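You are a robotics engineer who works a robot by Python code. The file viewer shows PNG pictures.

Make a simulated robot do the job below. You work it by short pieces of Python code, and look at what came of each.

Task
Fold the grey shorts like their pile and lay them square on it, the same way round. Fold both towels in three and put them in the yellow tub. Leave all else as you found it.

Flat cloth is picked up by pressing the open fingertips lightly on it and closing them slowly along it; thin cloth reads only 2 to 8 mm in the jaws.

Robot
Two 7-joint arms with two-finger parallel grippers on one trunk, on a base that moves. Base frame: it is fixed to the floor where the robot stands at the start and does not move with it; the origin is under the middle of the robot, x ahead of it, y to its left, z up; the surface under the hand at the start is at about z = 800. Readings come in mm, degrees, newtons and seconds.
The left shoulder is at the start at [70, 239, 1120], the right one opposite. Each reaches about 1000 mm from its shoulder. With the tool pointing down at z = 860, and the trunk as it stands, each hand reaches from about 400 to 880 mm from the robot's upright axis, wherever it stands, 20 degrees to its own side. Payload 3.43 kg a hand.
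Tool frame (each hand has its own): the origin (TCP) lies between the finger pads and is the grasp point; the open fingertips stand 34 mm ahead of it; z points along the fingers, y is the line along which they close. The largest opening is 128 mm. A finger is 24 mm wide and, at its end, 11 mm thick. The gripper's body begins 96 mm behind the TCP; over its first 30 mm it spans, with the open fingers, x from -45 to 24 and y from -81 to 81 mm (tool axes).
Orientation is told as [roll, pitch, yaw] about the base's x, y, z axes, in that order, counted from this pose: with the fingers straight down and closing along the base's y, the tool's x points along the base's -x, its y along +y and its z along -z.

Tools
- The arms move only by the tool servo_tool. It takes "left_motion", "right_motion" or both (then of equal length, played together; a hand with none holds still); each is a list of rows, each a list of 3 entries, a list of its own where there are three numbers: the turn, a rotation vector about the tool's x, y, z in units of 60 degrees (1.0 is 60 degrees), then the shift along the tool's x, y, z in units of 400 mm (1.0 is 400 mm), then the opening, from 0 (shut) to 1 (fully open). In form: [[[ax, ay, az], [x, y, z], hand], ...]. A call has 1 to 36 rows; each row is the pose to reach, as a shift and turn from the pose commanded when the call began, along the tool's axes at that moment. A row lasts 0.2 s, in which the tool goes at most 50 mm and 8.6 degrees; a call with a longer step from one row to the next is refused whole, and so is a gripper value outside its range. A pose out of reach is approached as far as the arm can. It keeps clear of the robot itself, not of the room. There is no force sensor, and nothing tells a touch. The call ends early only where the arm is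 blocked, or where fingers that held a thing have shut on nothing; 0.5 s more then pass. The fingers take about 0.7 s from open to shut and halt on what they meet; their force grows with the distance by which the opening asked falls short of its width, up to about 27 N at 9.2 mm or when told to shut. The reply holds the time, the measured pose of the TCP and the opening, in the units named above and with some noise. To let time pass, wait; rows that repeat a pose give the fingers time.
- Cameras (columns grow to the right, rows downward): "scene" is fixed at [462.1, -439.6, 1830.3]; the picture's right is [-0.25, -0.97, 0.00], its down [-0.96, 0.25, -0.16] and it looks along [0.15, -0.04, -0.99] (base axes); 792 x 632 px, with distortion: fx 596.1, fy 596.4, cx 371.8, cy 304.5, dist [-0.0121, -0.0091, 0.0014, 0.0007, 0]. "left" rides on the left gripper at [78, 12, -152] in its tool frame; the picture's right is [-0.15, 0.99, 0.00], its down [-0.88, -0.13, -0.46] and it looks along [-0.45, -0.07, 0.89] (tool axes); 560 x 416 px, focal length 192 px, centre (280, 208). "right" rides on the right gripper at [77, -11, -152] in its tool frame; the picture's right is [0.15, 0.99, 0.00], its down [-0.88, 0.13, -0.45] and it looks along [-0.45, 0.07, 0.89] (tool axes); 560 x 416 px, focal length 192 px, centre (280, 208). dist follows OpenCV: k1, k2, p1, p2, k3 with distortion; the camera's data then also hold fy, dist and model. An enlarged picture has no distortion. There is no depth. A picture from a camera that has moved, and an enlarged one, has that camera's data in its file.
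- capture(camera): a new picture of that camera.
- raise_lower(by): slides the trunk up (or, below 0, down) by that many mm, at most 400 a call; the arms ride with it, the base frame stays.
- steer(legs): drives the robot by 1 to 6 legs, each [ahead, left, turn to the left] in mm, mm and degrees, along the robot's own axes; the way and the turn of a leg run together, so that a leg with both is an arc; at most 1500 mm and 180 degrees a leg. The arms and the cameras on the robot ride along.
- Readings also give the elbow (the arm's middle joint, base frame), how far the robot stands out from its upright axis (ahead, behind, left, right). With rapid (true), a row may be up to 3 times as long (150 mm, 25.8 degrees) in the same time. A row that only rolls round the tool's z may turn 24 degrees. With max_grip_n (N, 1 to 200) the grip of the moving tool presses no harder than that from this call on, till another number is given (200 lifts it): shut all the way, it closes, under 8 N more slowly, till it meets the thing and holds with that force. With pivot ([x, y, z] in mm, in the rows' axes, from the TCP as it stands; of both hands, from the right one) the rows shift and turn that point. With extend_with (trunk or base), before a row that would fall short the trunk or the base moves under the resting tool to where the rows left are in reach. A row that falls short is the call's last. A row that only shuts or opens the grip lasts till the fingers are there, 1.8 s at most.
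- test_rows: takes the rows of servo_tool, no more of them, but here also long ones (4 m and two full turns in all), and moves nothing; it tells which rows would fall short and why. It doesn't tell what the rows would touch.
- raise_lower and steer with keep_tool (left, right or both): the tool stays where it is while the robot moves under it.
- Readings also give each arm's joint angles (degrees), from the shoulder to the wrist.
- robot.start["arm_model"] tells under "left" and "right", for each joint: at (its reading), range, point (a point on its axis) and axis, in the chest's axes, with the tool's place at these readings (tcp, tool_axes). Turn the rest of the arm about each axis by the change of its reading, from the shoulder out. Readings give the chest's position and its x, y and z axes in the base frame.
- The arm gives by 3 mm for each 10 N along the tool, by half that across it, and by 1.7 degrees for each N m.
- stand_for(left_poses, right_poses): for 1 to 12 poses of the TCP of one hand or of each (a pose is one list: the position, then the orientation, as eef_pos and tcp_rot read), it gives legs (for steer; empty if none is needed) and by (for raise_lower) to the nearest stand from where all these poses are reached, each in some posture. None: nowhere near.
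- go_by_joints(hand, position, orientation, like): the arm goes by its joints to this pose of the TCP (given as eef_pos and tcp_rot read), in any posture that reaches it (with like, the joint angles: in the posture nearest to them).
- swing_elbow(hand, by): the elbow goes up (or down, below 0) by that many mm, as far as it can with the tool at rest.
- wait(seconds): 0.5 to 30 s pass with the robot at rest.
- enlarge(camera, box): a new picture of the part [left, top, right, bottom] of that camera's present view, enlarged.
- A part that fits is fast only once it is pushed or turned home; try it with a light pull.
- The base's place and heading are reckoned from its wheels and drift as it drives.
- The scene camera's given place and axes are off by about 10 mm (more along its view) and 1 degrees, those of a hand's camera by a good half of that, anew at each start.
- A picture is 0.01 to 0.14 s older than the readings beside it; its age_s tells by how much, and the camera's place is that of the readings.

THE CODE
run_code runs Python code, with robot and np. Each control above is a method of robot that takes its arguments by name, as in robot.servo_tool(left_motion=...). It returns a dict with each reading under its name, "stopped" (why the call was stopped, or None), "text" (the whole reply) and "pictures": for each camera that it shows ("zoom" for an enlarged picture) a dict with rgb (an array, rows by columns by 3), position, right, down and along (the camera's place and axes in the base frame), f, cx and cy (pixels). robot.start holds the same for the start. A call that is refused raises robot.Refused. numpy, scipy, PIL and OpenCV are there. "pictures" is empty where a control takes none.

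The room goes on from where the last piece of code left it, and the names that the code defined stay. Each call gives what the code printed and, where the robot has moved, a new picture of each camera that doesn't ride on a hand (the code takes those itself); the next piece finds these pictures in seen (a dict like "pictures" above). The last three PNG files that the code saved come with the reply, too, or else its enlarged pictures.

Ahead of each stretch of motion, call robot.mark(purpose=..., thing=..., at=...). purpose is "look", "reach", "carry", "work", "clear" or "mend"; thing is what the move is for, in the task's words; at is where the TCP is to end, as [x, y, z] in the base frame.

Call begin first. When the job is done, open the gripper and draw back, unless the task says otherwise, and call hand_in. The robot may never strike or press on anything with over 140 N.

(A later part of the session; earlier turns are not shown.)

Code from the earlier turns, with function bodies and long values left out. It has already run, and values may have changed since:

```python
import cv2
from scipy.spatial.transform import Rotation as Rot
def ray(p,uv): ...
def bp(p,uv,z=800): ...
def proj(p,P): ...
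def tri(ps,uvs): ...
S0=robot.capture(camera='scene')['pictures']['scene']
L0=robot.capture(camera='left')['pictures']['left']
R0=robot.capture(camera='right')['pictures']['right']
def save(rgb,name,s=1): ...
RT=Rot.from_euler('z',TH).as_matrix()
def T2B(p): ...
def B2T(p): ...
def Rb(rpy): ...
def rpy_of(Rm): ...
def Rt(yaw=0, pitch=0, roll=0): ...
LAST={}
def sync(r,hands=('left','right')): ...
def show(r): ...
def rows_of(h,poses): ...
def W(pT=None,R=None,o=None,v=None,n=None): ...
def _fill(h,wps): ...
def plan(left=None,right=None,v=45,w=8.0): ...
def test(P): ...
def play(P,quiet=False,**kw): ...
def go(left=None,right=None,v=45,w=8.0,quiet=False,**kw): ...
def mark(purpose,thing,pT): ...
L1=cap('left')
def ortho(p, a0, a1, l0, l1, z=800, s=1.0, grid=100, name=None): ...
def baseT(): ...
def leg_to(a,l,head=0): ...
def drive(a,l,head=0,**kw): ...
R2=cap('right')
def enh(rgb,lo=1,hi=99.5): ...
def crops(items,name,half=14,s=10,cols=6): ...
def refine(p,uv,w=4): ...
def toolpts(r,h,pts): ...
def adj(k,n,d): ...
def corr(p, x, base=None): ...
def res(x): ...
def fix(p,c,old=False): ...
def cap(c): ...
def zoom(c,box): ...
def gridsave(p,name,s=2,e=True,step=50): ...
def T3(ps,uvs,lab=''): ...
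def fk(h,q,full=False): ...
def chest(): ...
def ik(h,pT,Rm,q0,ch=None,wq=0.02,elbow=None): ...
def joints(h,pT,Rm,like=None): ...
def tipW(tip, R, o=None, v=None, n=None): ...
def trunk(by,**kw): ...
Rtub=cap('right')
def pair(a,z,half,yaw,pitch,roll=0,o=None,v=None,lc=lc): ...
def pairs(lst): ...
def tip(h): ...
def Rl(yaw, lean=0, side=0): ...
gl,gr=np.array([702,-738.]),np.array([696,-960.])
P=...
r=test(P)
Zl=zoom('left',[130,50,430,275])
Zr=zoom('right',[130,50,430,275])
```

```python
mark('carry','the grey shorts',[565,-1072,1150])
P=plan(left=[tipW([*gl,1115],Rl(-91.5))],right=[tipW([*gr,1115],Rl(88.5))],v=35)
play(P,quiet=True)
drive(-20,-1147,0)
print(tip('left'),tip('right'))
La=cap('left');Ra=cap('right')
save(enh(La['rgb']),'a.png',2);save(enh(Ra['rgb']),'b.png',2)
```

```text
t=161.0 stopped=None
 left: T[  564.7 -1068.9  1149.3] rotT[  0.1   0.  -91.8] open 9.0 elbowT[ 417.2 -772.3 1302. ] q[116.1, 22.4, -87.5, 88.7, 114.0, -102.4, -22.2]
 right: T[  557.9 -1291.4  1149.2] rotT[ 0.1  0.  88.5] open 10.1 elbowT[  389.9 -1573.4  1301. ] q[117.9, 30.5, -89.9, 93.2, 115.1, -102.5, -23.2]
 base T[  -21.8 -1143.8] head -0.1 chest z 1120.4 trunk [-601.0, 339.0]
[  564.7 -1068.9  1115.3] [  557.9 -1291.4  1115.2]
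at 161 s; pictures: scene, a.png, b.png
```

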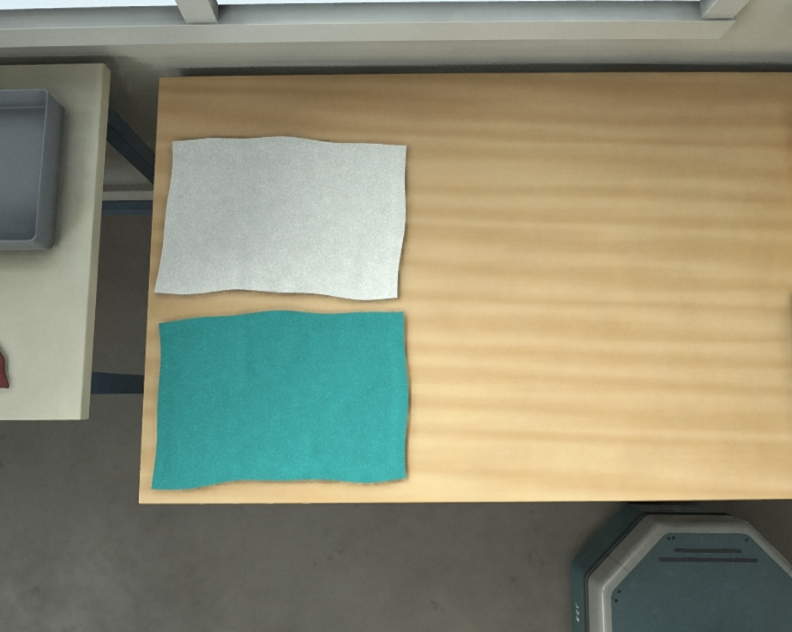

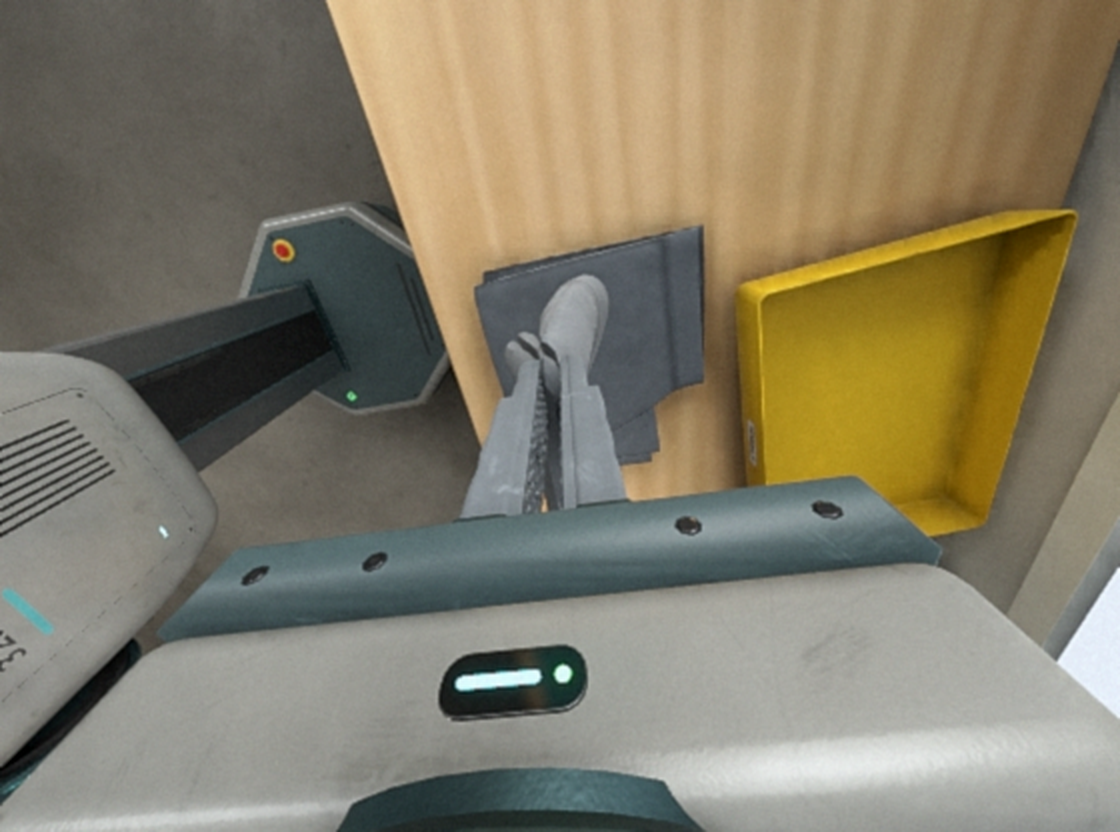

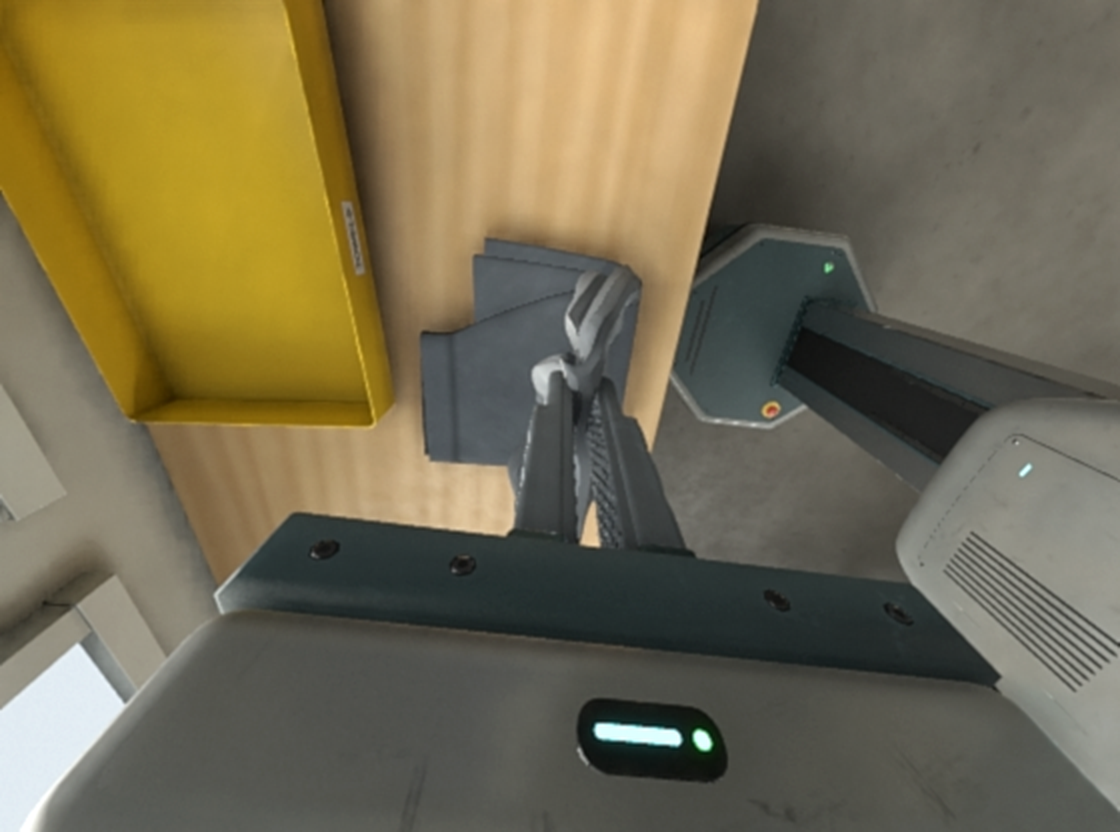

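```python
Zl=zoom('left',[220,100,400,245]);gridsave(Zl,'a.png',2)
Zr=zoom('right',[170,105,345,245]);gridsave(Zr,'b.png',2)
T3([La,Ra],[(379,146.5),(186,212.5)],'tub rim NL')
T3([La,Ra],[(539,106),(65,210.5)],'tub rim FL')
```

```text
tub rim NL [  790.3 -1109.4   860.3] [array([ 2. , -0.1]), array([ 1.7, -0.1])]
tub rim FL [ 1093.2 -1083.8   870.9] [array([ 0.5, -0. ]), array([ 0.3, -0.1])]
at 165 s; pictures: a.png, b.png
```

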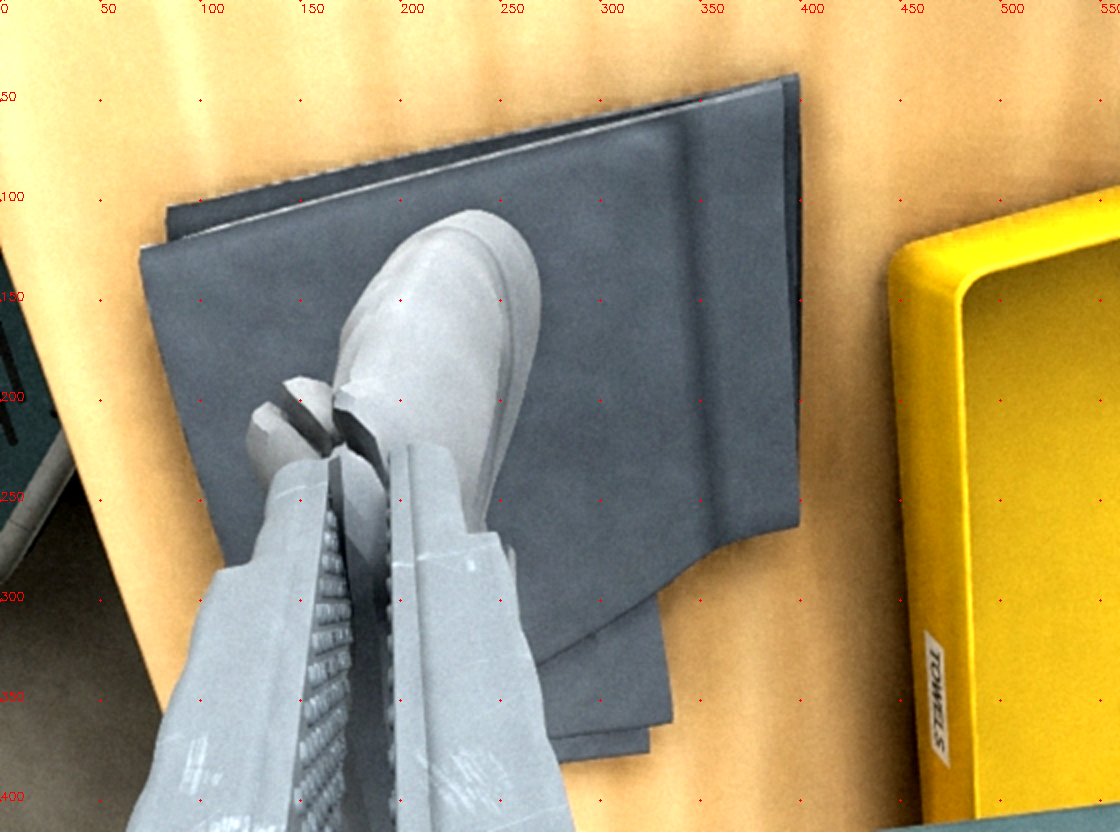

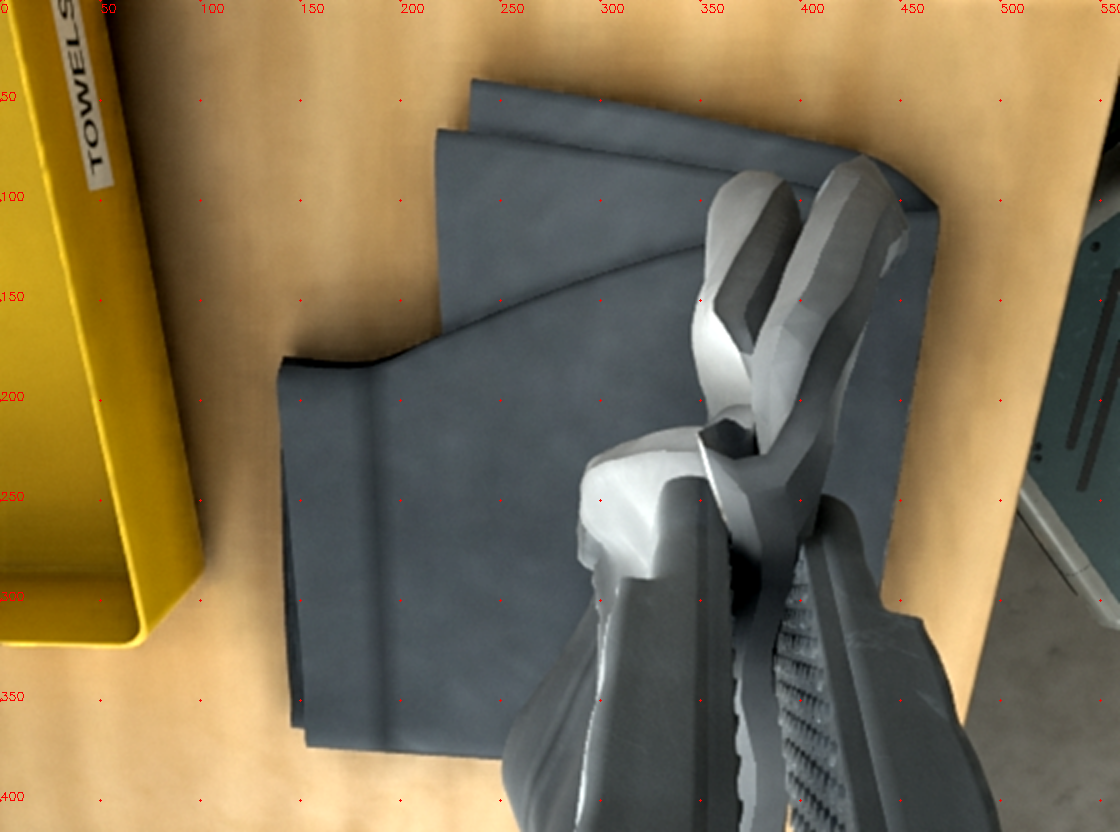

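```python
pFL=T3([Zl,Zr],[(391,40),(153,373)],'top FL')
pFR=T3([Zl,Zr],[(399,263),(139,184)],'top waist R')
pH=T3([Zl,Zr],[(336,361),(219,65)],'hem')
T3([Zl,Zr],[(399,36),(146,363)],'low FL');T3([Zl,Zr],[(325,376),(236,40)],'low hem')
pNL=B2T(bp(Zl,(70,125),824))[0];pNR=B2T(bp(Zr,(469,106),824))[0];print(pNL,pNR)
print('tub base NL',B2T(bp(Zl,(446,128),801)),B2T(bp(Zr,(102,285),801)))
for z in (1100,1000,900,870): print(z,'hanging left edge',B2T(bp(Zl,(238,105),z)))
```

```text
top FL [  734.3 -1033.2   819.7] [array([ 1.4, -0.2]), array([ 1.1, -0.1])]
top waist R [  738.3 -1225.7   822.4] [array([ 2.1, -0. ]), array([2.3, 0.1])]
hem [  673.6 -1326.8   818.9] [array([ 1.7, -0. ]), array([2.3, 0.3])]
low FL [  746.4 -1032.8   802.7] [array([ 1.7, -0.3]), array([ 1.3, -0.1])]
low hem [  661.5 -1345.9   815.5] [array([ 1.7, -0.1]), array([2.4, 0.3])]
[  467.4 -1049.2   824. ] [  476.7 -1320.6   824. ]
tub base NL [[  785.4 -1113.6   801. ]] [[  787.1 -1115.5   801. ]]
1100 hanging left edge [[  591.9 -1021.7  1100. ]]
1000 hanging left edge [[  597.5 -1035.2  1000. ]]
900 hanging left edge [[  603.1 -1048.6   900. ]]
870 hanging left edge [[  604.8 -1052.6   870. ]]
at 165 s; pictures: none, as the robot has not moved
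```

```python
def bar(a,l,z,head,lean,w=222.6,o=None,v=None):
    hd=np.radians(head);pl=np.array([a,l,z]);pr=pl+w*np.array([np.sin(hd),-np.cos(hd),0])
    Rz=Rot.from_euler('z',head,degrees=True).as_matrix()
    return tipW(pl,Rz@Rl(-90,lean),o,v),tipW(pr,Rz@Rl(90,lean),o,v)
def bars(lst):
    pr=[bar(*x) for x in lst]; return dict(left=[p[0] for p in pr],right=[p[1] for p in pr])
def ll(a): return -1068+(a-500)*np.tan(np.radians(2.5))
path=[(660,ll(660),1115,1.5,-6),(738,ll(738),1095,3.5,-14),(733,ll(733),1050,3.5,-16),(700,ll(700),992,3.5,-20),(605,ll(605),915,3.5,-32),(532,ll(532),862,3.5,-42),(497,ll(497),844,3.5,-46)]
P=plan(**bars(path),v=25);r=test(P)
if 'every row' in r['text']:
    mark('carry','the grey shorts',[473,-1068,868]);play(P)
    La=cap('left');Ra=cap('right')
    save(enh(La['rgb']),'a.png',2);save(enh(Ra['rgb']),'b.png',2)
```

```text
26 rows: right hand would fall short: row 26 (row 26: joint 4 at its end (1 is at the shoulder); short by 22.0 mm and 2.0 degrees; the last pose is in reach with the trunk moved by 50.0 mm; with extend_with the robot looks for a place from which the rows are in reach)
at 165 s; pictures: scene
```

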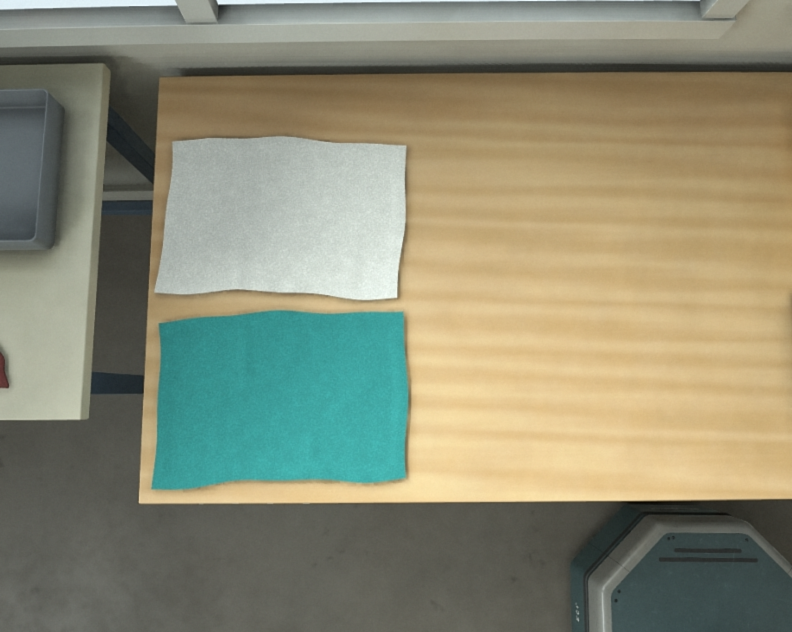

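```python
mark('carry','the grey shorts',[473,-1068,868])
trunk(120)
path[0]=(665,ll(665),1170,1.5,-6)
test(plan(**bars(path+[(470,ll(470),870,3.5,-46),(460,ll(460),930,3.5,-30)]),v=35))
P=plan(**bars(path),v=25);r=test(P)
if 'every row' in r['text']:
    play(P)
    La=cap('left');Ra=cap('right')
    save(enh(La['rgb']),'a.png',2);save(enh(Ra['rgb']),'b.png',2)
```

```text
t=167.3 stopped=None
 left: T[  566.2 -1068.2  1267.5] rotT[  0.1  -0.1 -91.7] open 9.0 elbowT[ 417.2 -772.3 1422. ] q[116.1, 22.4, -87.6, 88.8, 114.0, -102.2, -22.1]
 right: T[  559.  -1290.4  1268.1] rotT[ 0.2  0.  88.5] open 10.1 elbowT[  389.9 -1573.4  1421. ] q[117.9, 30.5, -89.9, 93.3, 115.1, -102.5, -23.1]
 base T[  -21.7 -1143.7] head 0.0 chest z 1240.3 trunk [-721.0, 219.0]
25 rows: right hand would fall short: row 24, 25 (row 24: joint 4 at its end (1 is at the shoulder); short by 34.0 mm and 8.0 degrees; the last pose is in reach with the trunk moved by 50.0 mm; with extend_with the robot looks for a place from which the rows are in reach)
28 rows: every row is in reach
t=173.7 stopped=None
 left: T[  471.7 -1068.7   869.7] rotT[ 46.1   0.3 -86.6] open 9.0 elbowT[ 454.6 -797.9 1140. ] q[78.3, 18.2, -120.8, 134.5, 20.7, -104.3, 37.6]
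 right: T[  486.4 -1291.9   868.4] rotT[-46.1   0.1  93.6] open 10.1 elbowT[  390.7 -1617.6  1124. ] q[73.4, 36.9, -116.0, 138.3, 9.2, -92.1, 19.0]
 base T[  -21.7 -1143.7] head 0.0 chest z 1240.3 trunk [-721.0, 219.0]
at 174 s; pictures: scene, a.png, b.png
```

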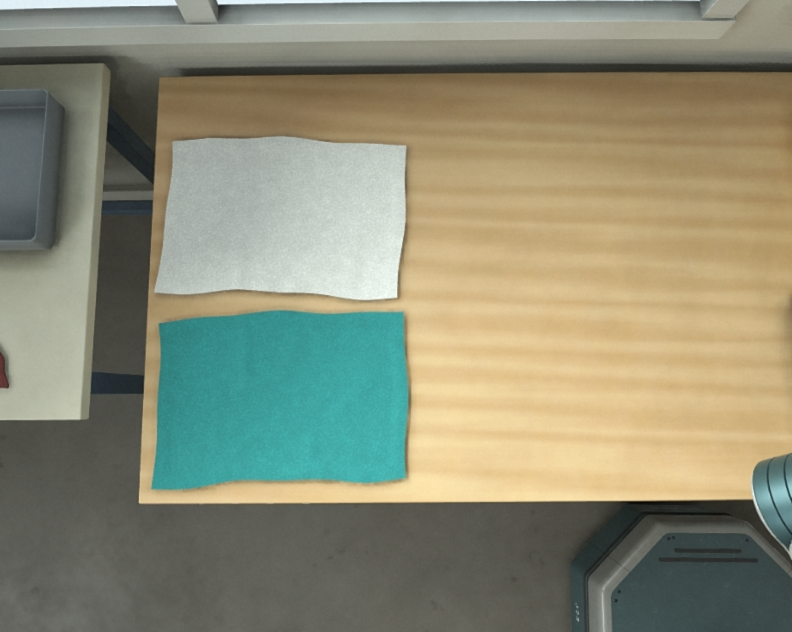

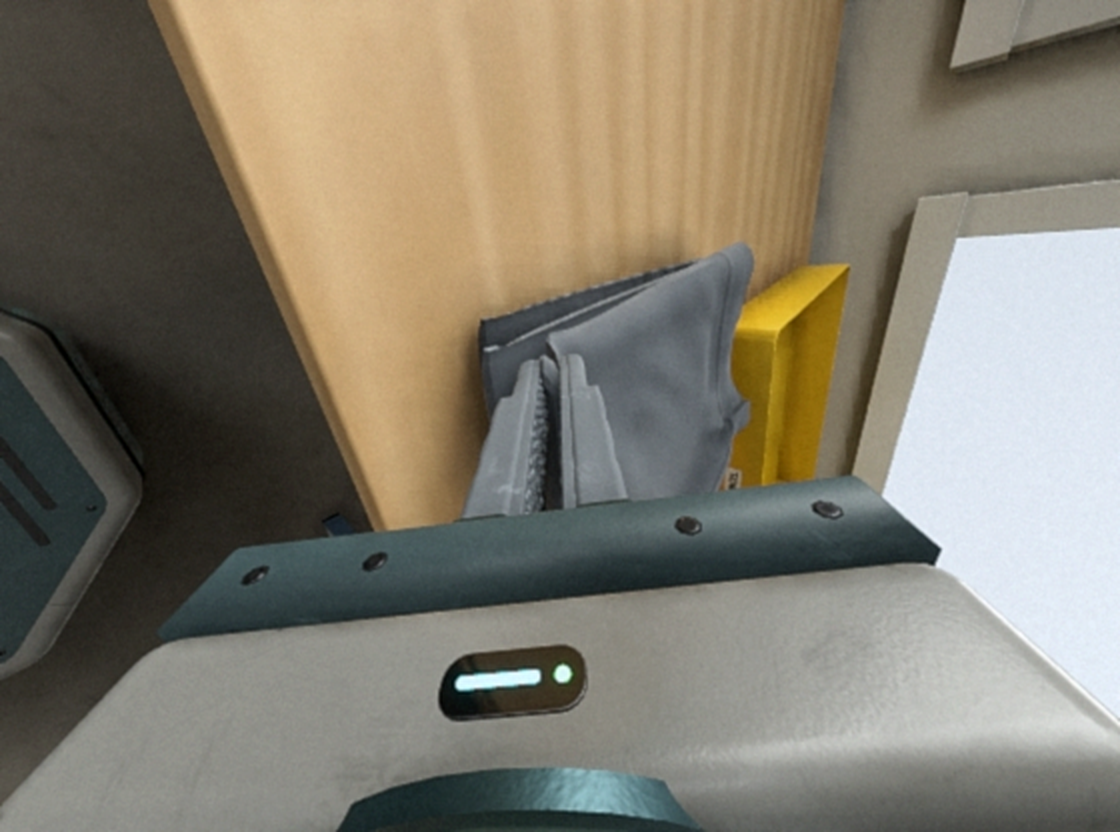

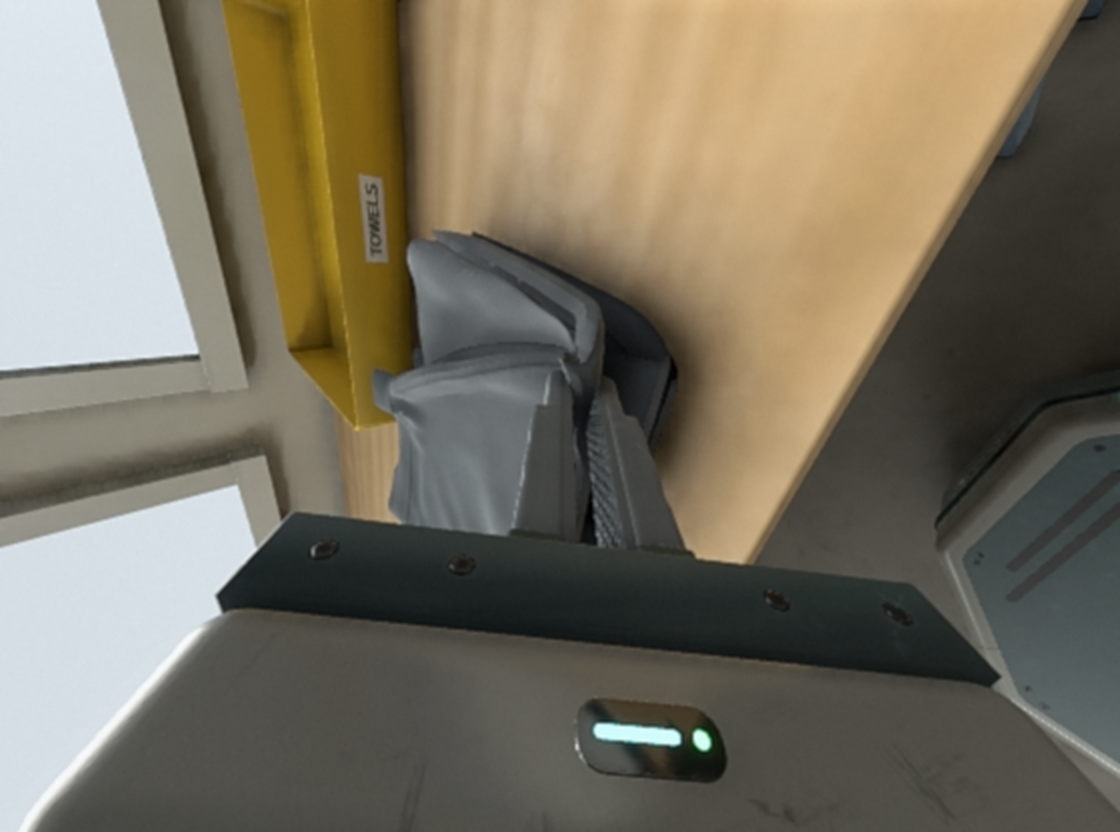

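```python
Zl=zoom('left',[225,110,405,255]);gridsave(Zl,'a.png',2)
Zr=zoom('right',[170,105,370,270]);gridsave(Zr,'b.png',2)
o1=ortho(Zl,440,790,-1380,-990,z=838,s=1.8,grid=50);o2=ortho(Zr,440,790,-1380,-990,z=838,s=1.8,grid=50)
save(enh(np.hstack([o1,o2])),'c.png')
```

```text
at 174 s; pictures: a.png, b.png, c.png
```

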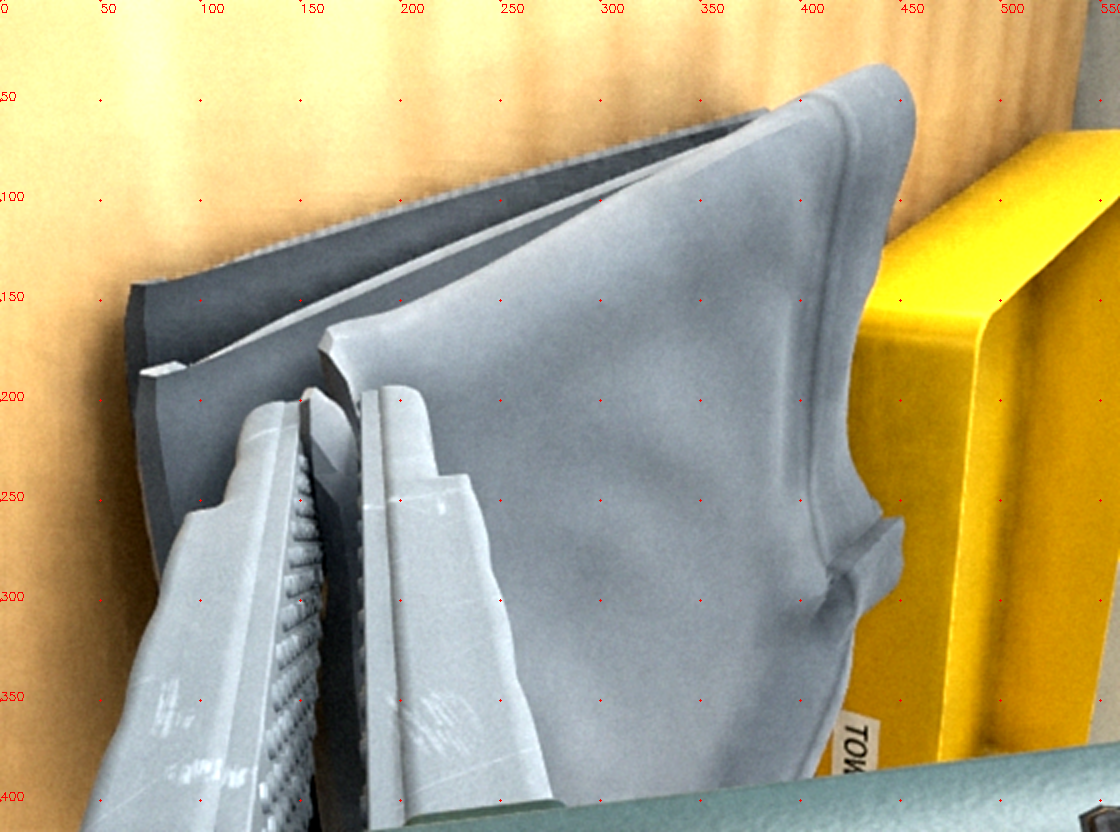

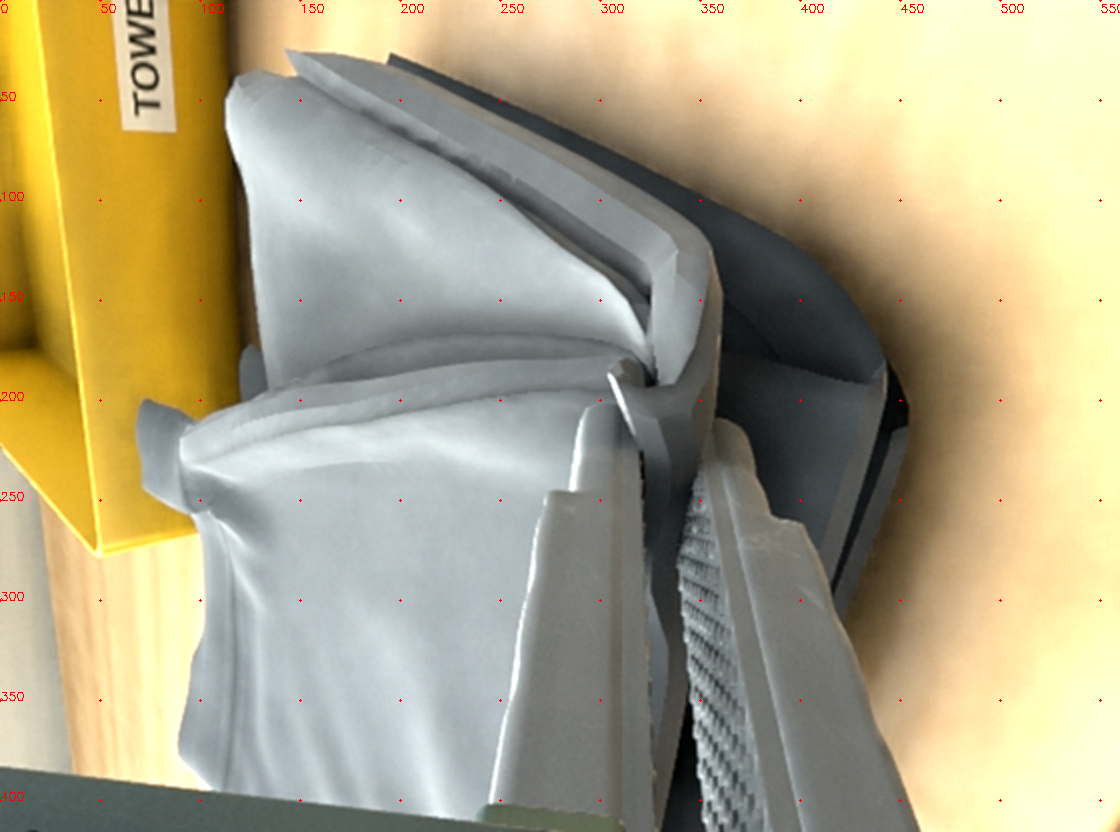

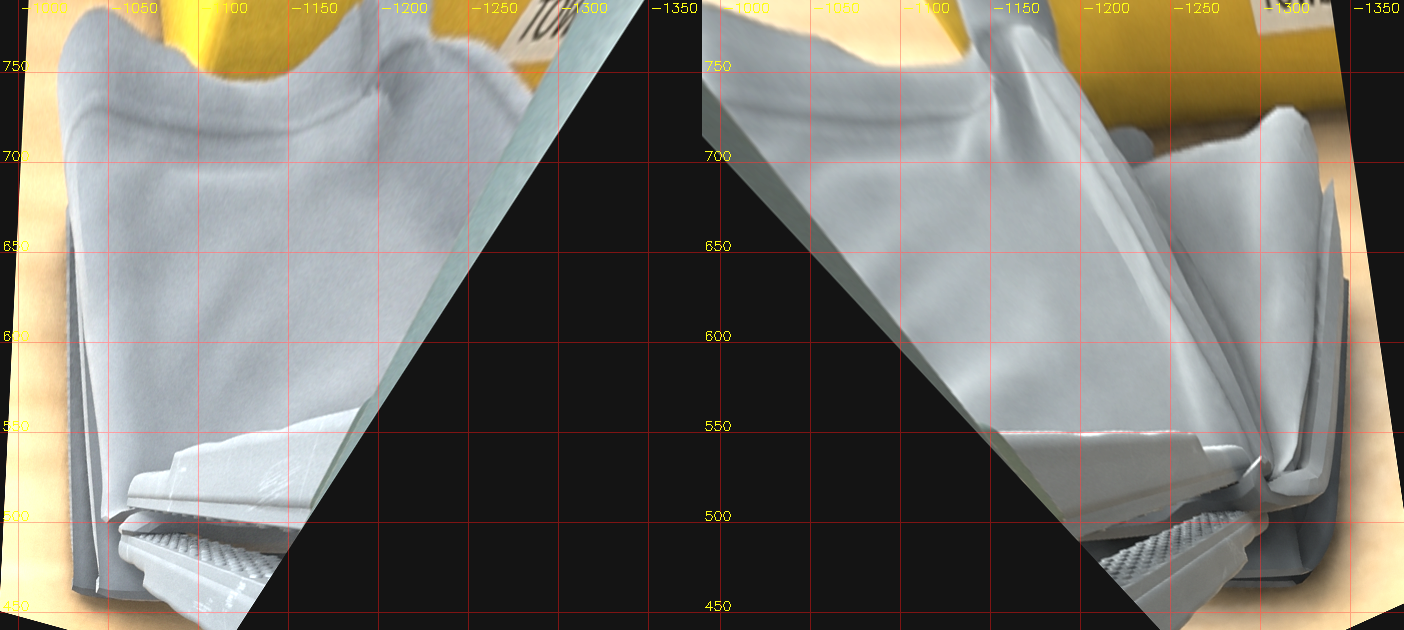

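```python
mark('carry','the grey shorts',[454,-1069,868])
Pd=plan(**bars([(476,ll(476),843,3.3,-42)]),v=11)
out=[(461,ll(461),856,3.3,-35,222.6,0.24),(458,ll(461),890,3.3,-24,230,0.24),(520,-1060,1010,2,0,260,0.3)]
r=test(plan(**bars([(476,ll(476),843,3.3,-42)]+out),v=30))
if 'every row' in r['text']:
    play(Pd,quiet=True)
    mark('clear','the grey shorts',[520,-1060,1044])
    go(left=[W(o=0.22)],right=[W(o=0.22)],quiet=True)
    play(plan(**bars(out),v=35))
    La=cap('left');Ra=cap('right')
    save(enh(La['rgb']),'a.png',2);save(enh(Ra['rgb']),'b.png',2)
```

```text
9 rows: every row is in reach
t=178.1 stopped=None
 left: T[  518.7 -1059.4  1046.1] rotT[ -0.2  -0.2 -88.3] open 37.8 elbowT[ 439.1 -728.5 1289. ] q[97.4, 28.8, -92.4, 111.7, 96.4, -88.4, -5.4]
 right: T[  529.1 -1319.1  1045.3] rotT[ 0.1  0.  92.1] open 38.2 elbowT[  395.4 -1631.9  1300. ] q[100.5, 39.4, -96.9, 113.5, 97.2, -86.5, -18.9]
 base T[  -21.7 -1143.7] head 0.0 chest z 1239.6 trunk [-721.0, 219.0]
at 178 s; pictures: scene, a.png, b.png
```

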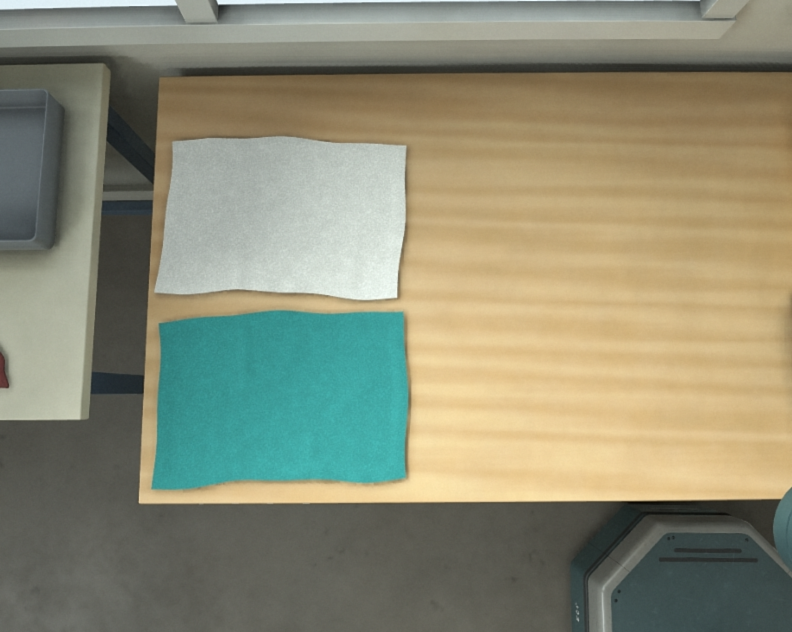

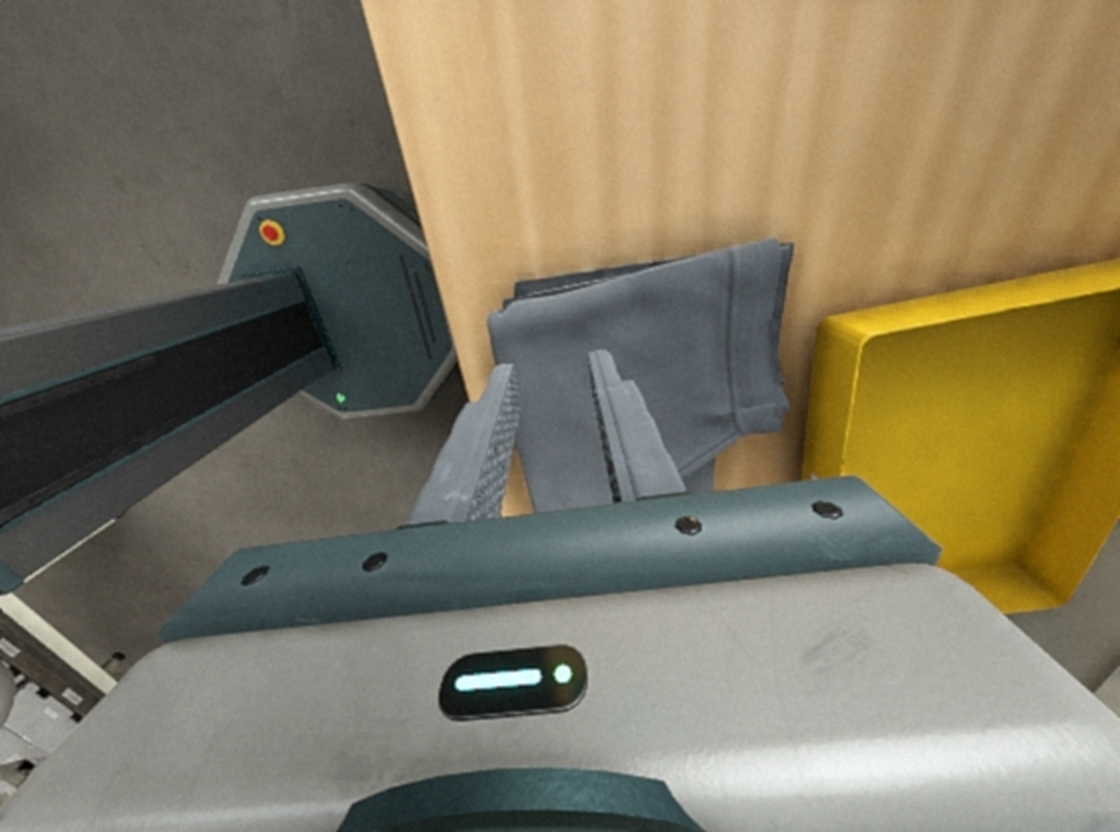

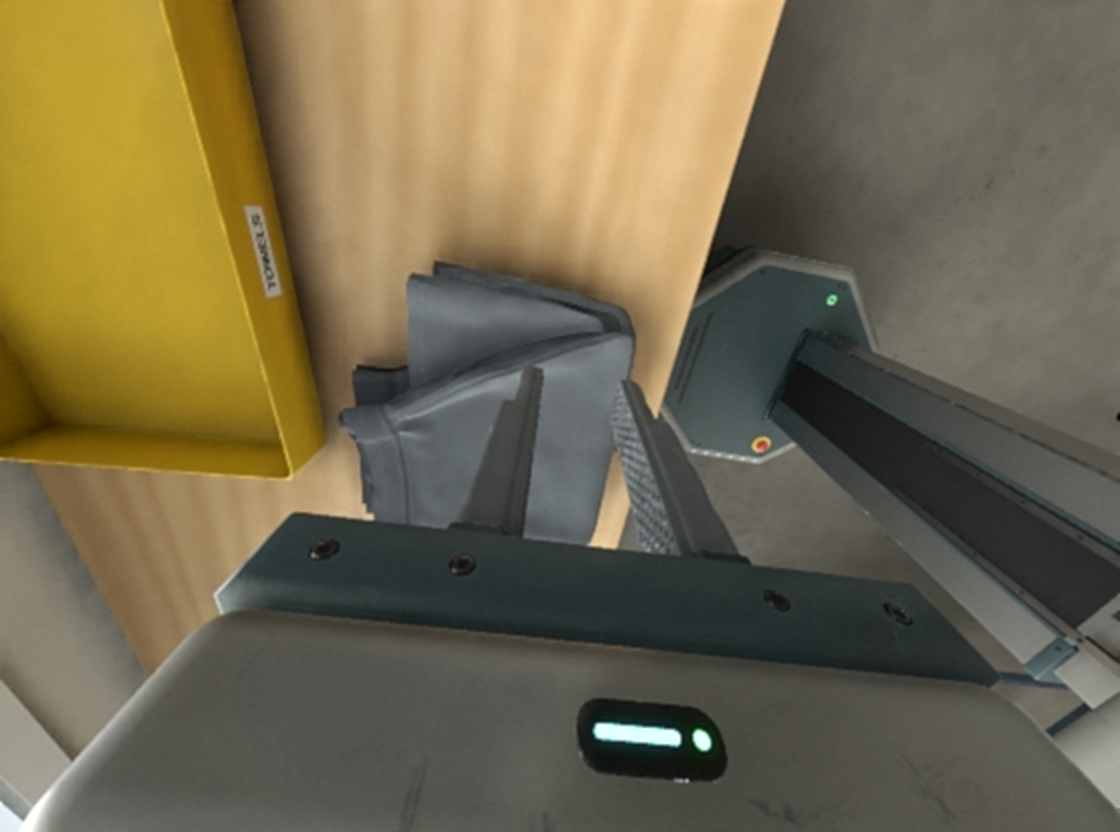

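```python
Zl=zoom('left',[230,110,420,260]);Zr=zoom('right',[155,120,340,280])
o1=ortho(Zl,440,790,-1380,-990,z=835,s=1.8,grid=50);o2=ortho(Zr,440,790,-1380,-990,z=835,s=1.8,grid=50)
save(enh(np.hstack([o1,o2])),'c.png')
gridsave(Zl,'a.png',2)
o1=ortho(Rtub,740,1200,-1600,-1020,z=868,s=1.2,grid=50);o2=ortho(Ra,740,1200,-1600,-1020,z=868,s=1.2,grid=50)
save(np.hstack([o1,o2]),'b.png')
```

```text
at 178 s; pictures: c.png, a.png, b.png
```

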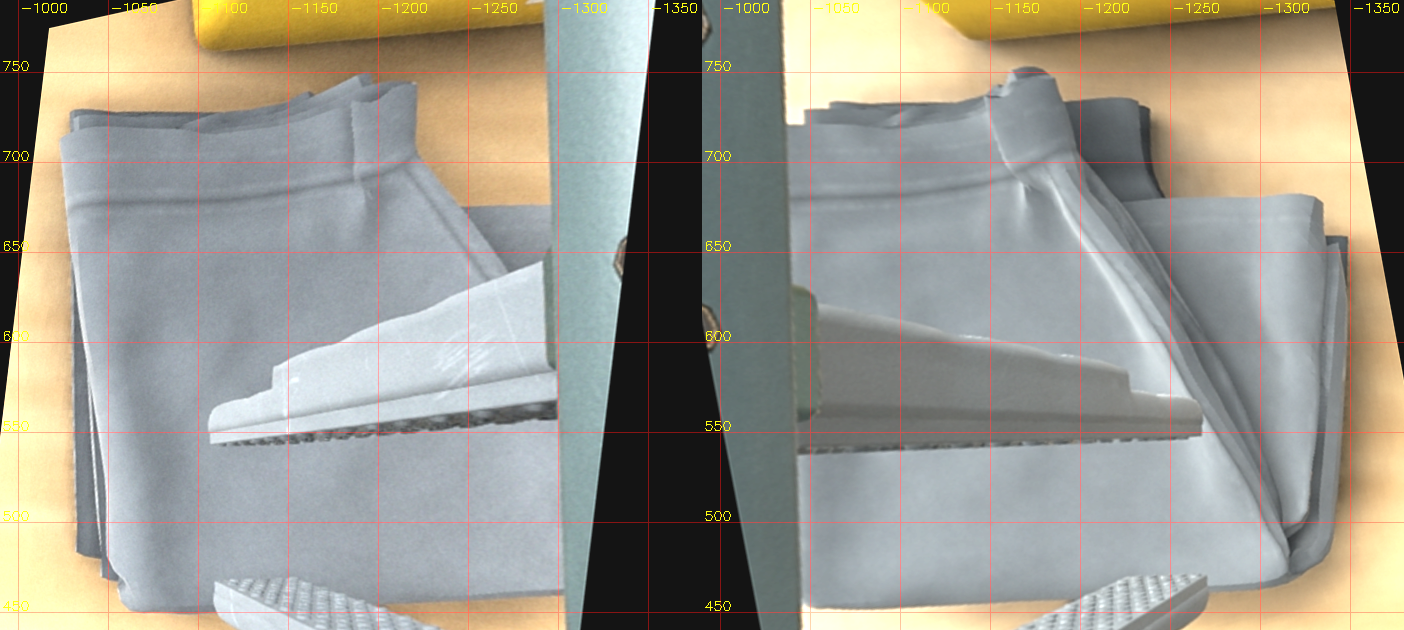

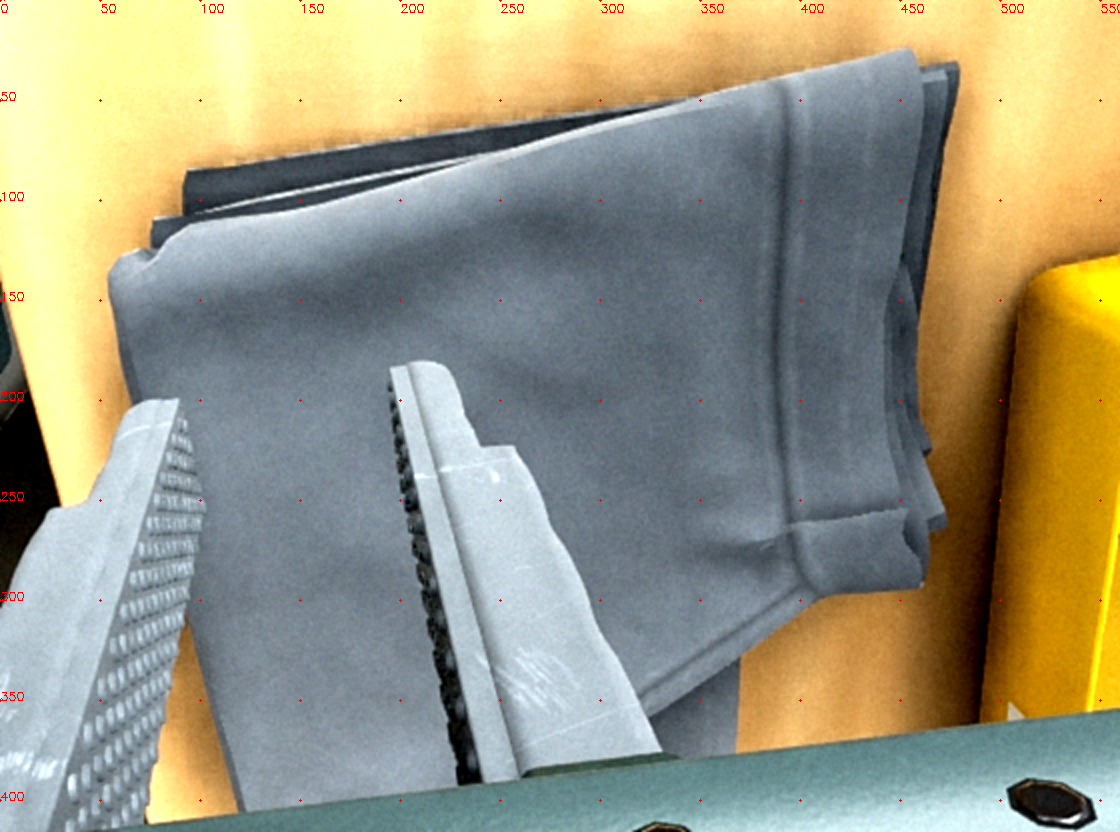

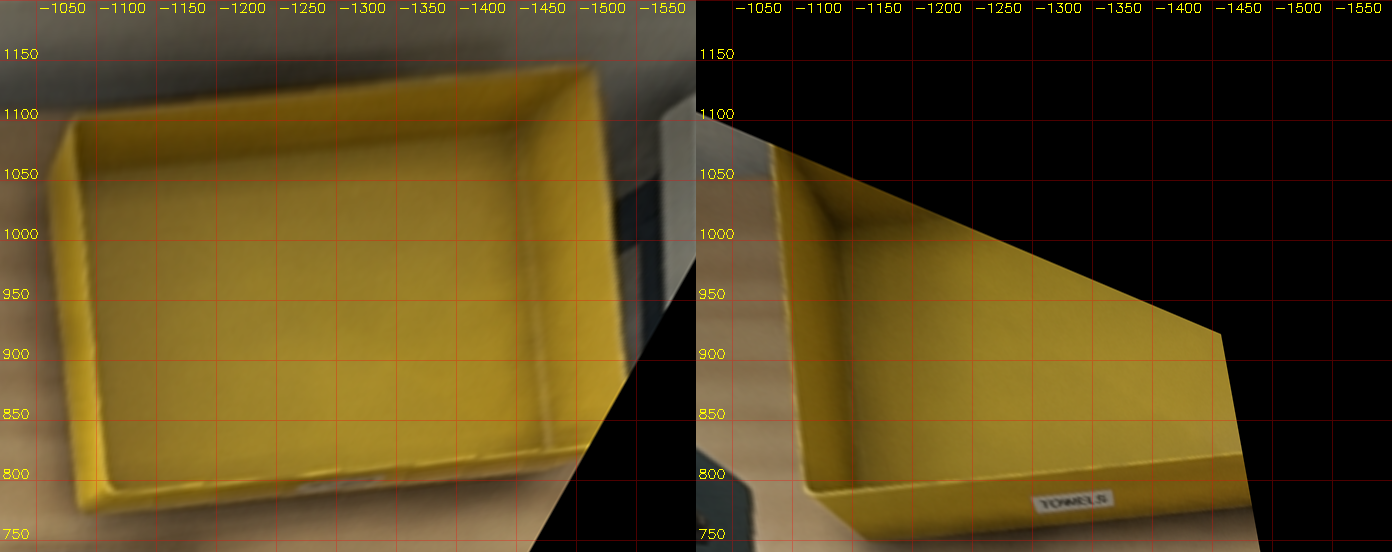

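```python
R2c=fix(R2,'right')
print('feet',B2T(bp(R2c,[(352,102),(326,106.5)],0)))
print('side foot',B2T(bp(fix(S0,'scene'),[(143,384)],0)))
Stw=zoom('scene',[130,120,430,510])
ortho(Stw,370,1050,-420,110,z=803,s=1.6,grid=50,name='a.png')
save(np.vstack([cv2.resize(L1['rgb'][0:200,100:260],None,fx=4,fy=3,interpolation=cv2.INTER_CUBIC),cv2.resize(L0['rgb'][0:200,200:360],None,fx=4,fy=3,interpolation=cv2.INTER_CUBIC)]),'b.png')
save(cv2.resize(R0['rgb'][170:330,420:560],None,fx=6,fy=6,interpolation=cv2.INTER_CUBIC),'c.png')
```

```text
feet [[  469.6 -1563.6     0. ]
 [  470.5 -1727.4     0. ]]
side foot [[582.7 397.3   0. ]]
at 178 s; pictures: a.png, b.png, c.png
```

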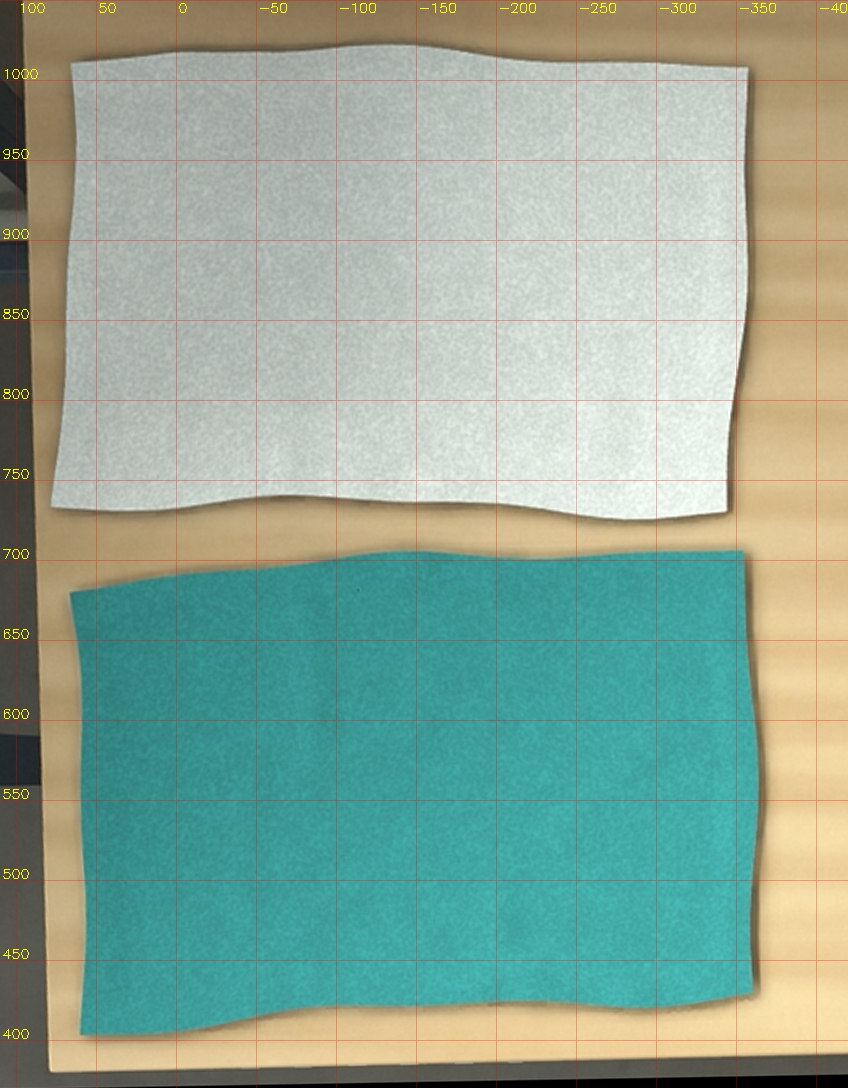

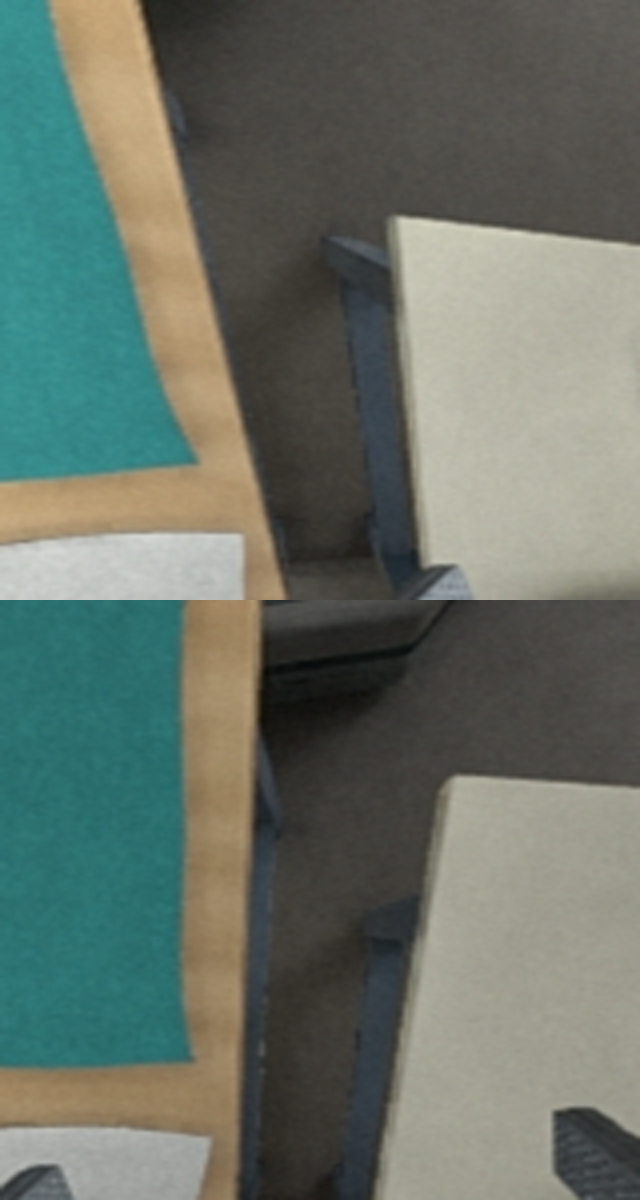

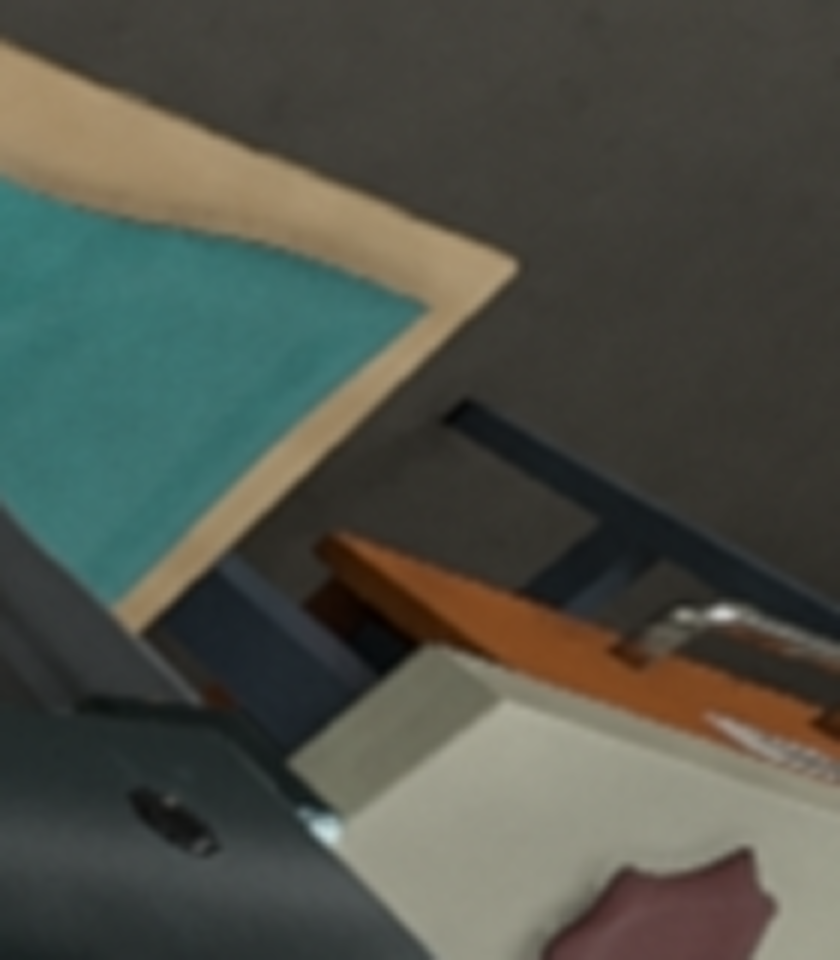

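```python
mark('reach','the teal towel',[515,-70,1045])
drive(-25,-150,0)
La=cap('left');Ra=cap('right')
o1=ortho(La,370,1050,-420,110,z=803,s=1.3,grid=50);o2=ortho(Ra,370,1050,-420,110,z=803,s=1.3,grid=50)
save(np.hstack([o1,o2]),'a.png')
```

```text
t=183.4 stopped=None
 left: T[ 521.   -78.  1045.8] rotT[  0.   -0.2 -88.7] open 37.8 elbowT[ 444.1  254.7 1289. ] q[97.4, 28.7, -92.5, 111.8, 96.2, -88.4, -5.3]
 right: T[ 529.5 -337.6 1044.9] rotT[-0.1  0.  91.6] open 38.2 elbowT[ 393.9 -648.2 1300. ] q[100.5, 39.4, -97.0, 113.5, 97.0, -86.5, -18.8]
 base T[ -16.2 -158.4] head -0.6 chest z 1239.7 trunk [-720.0, 220.0]
at 183 s; pictures: scene, a.png
```

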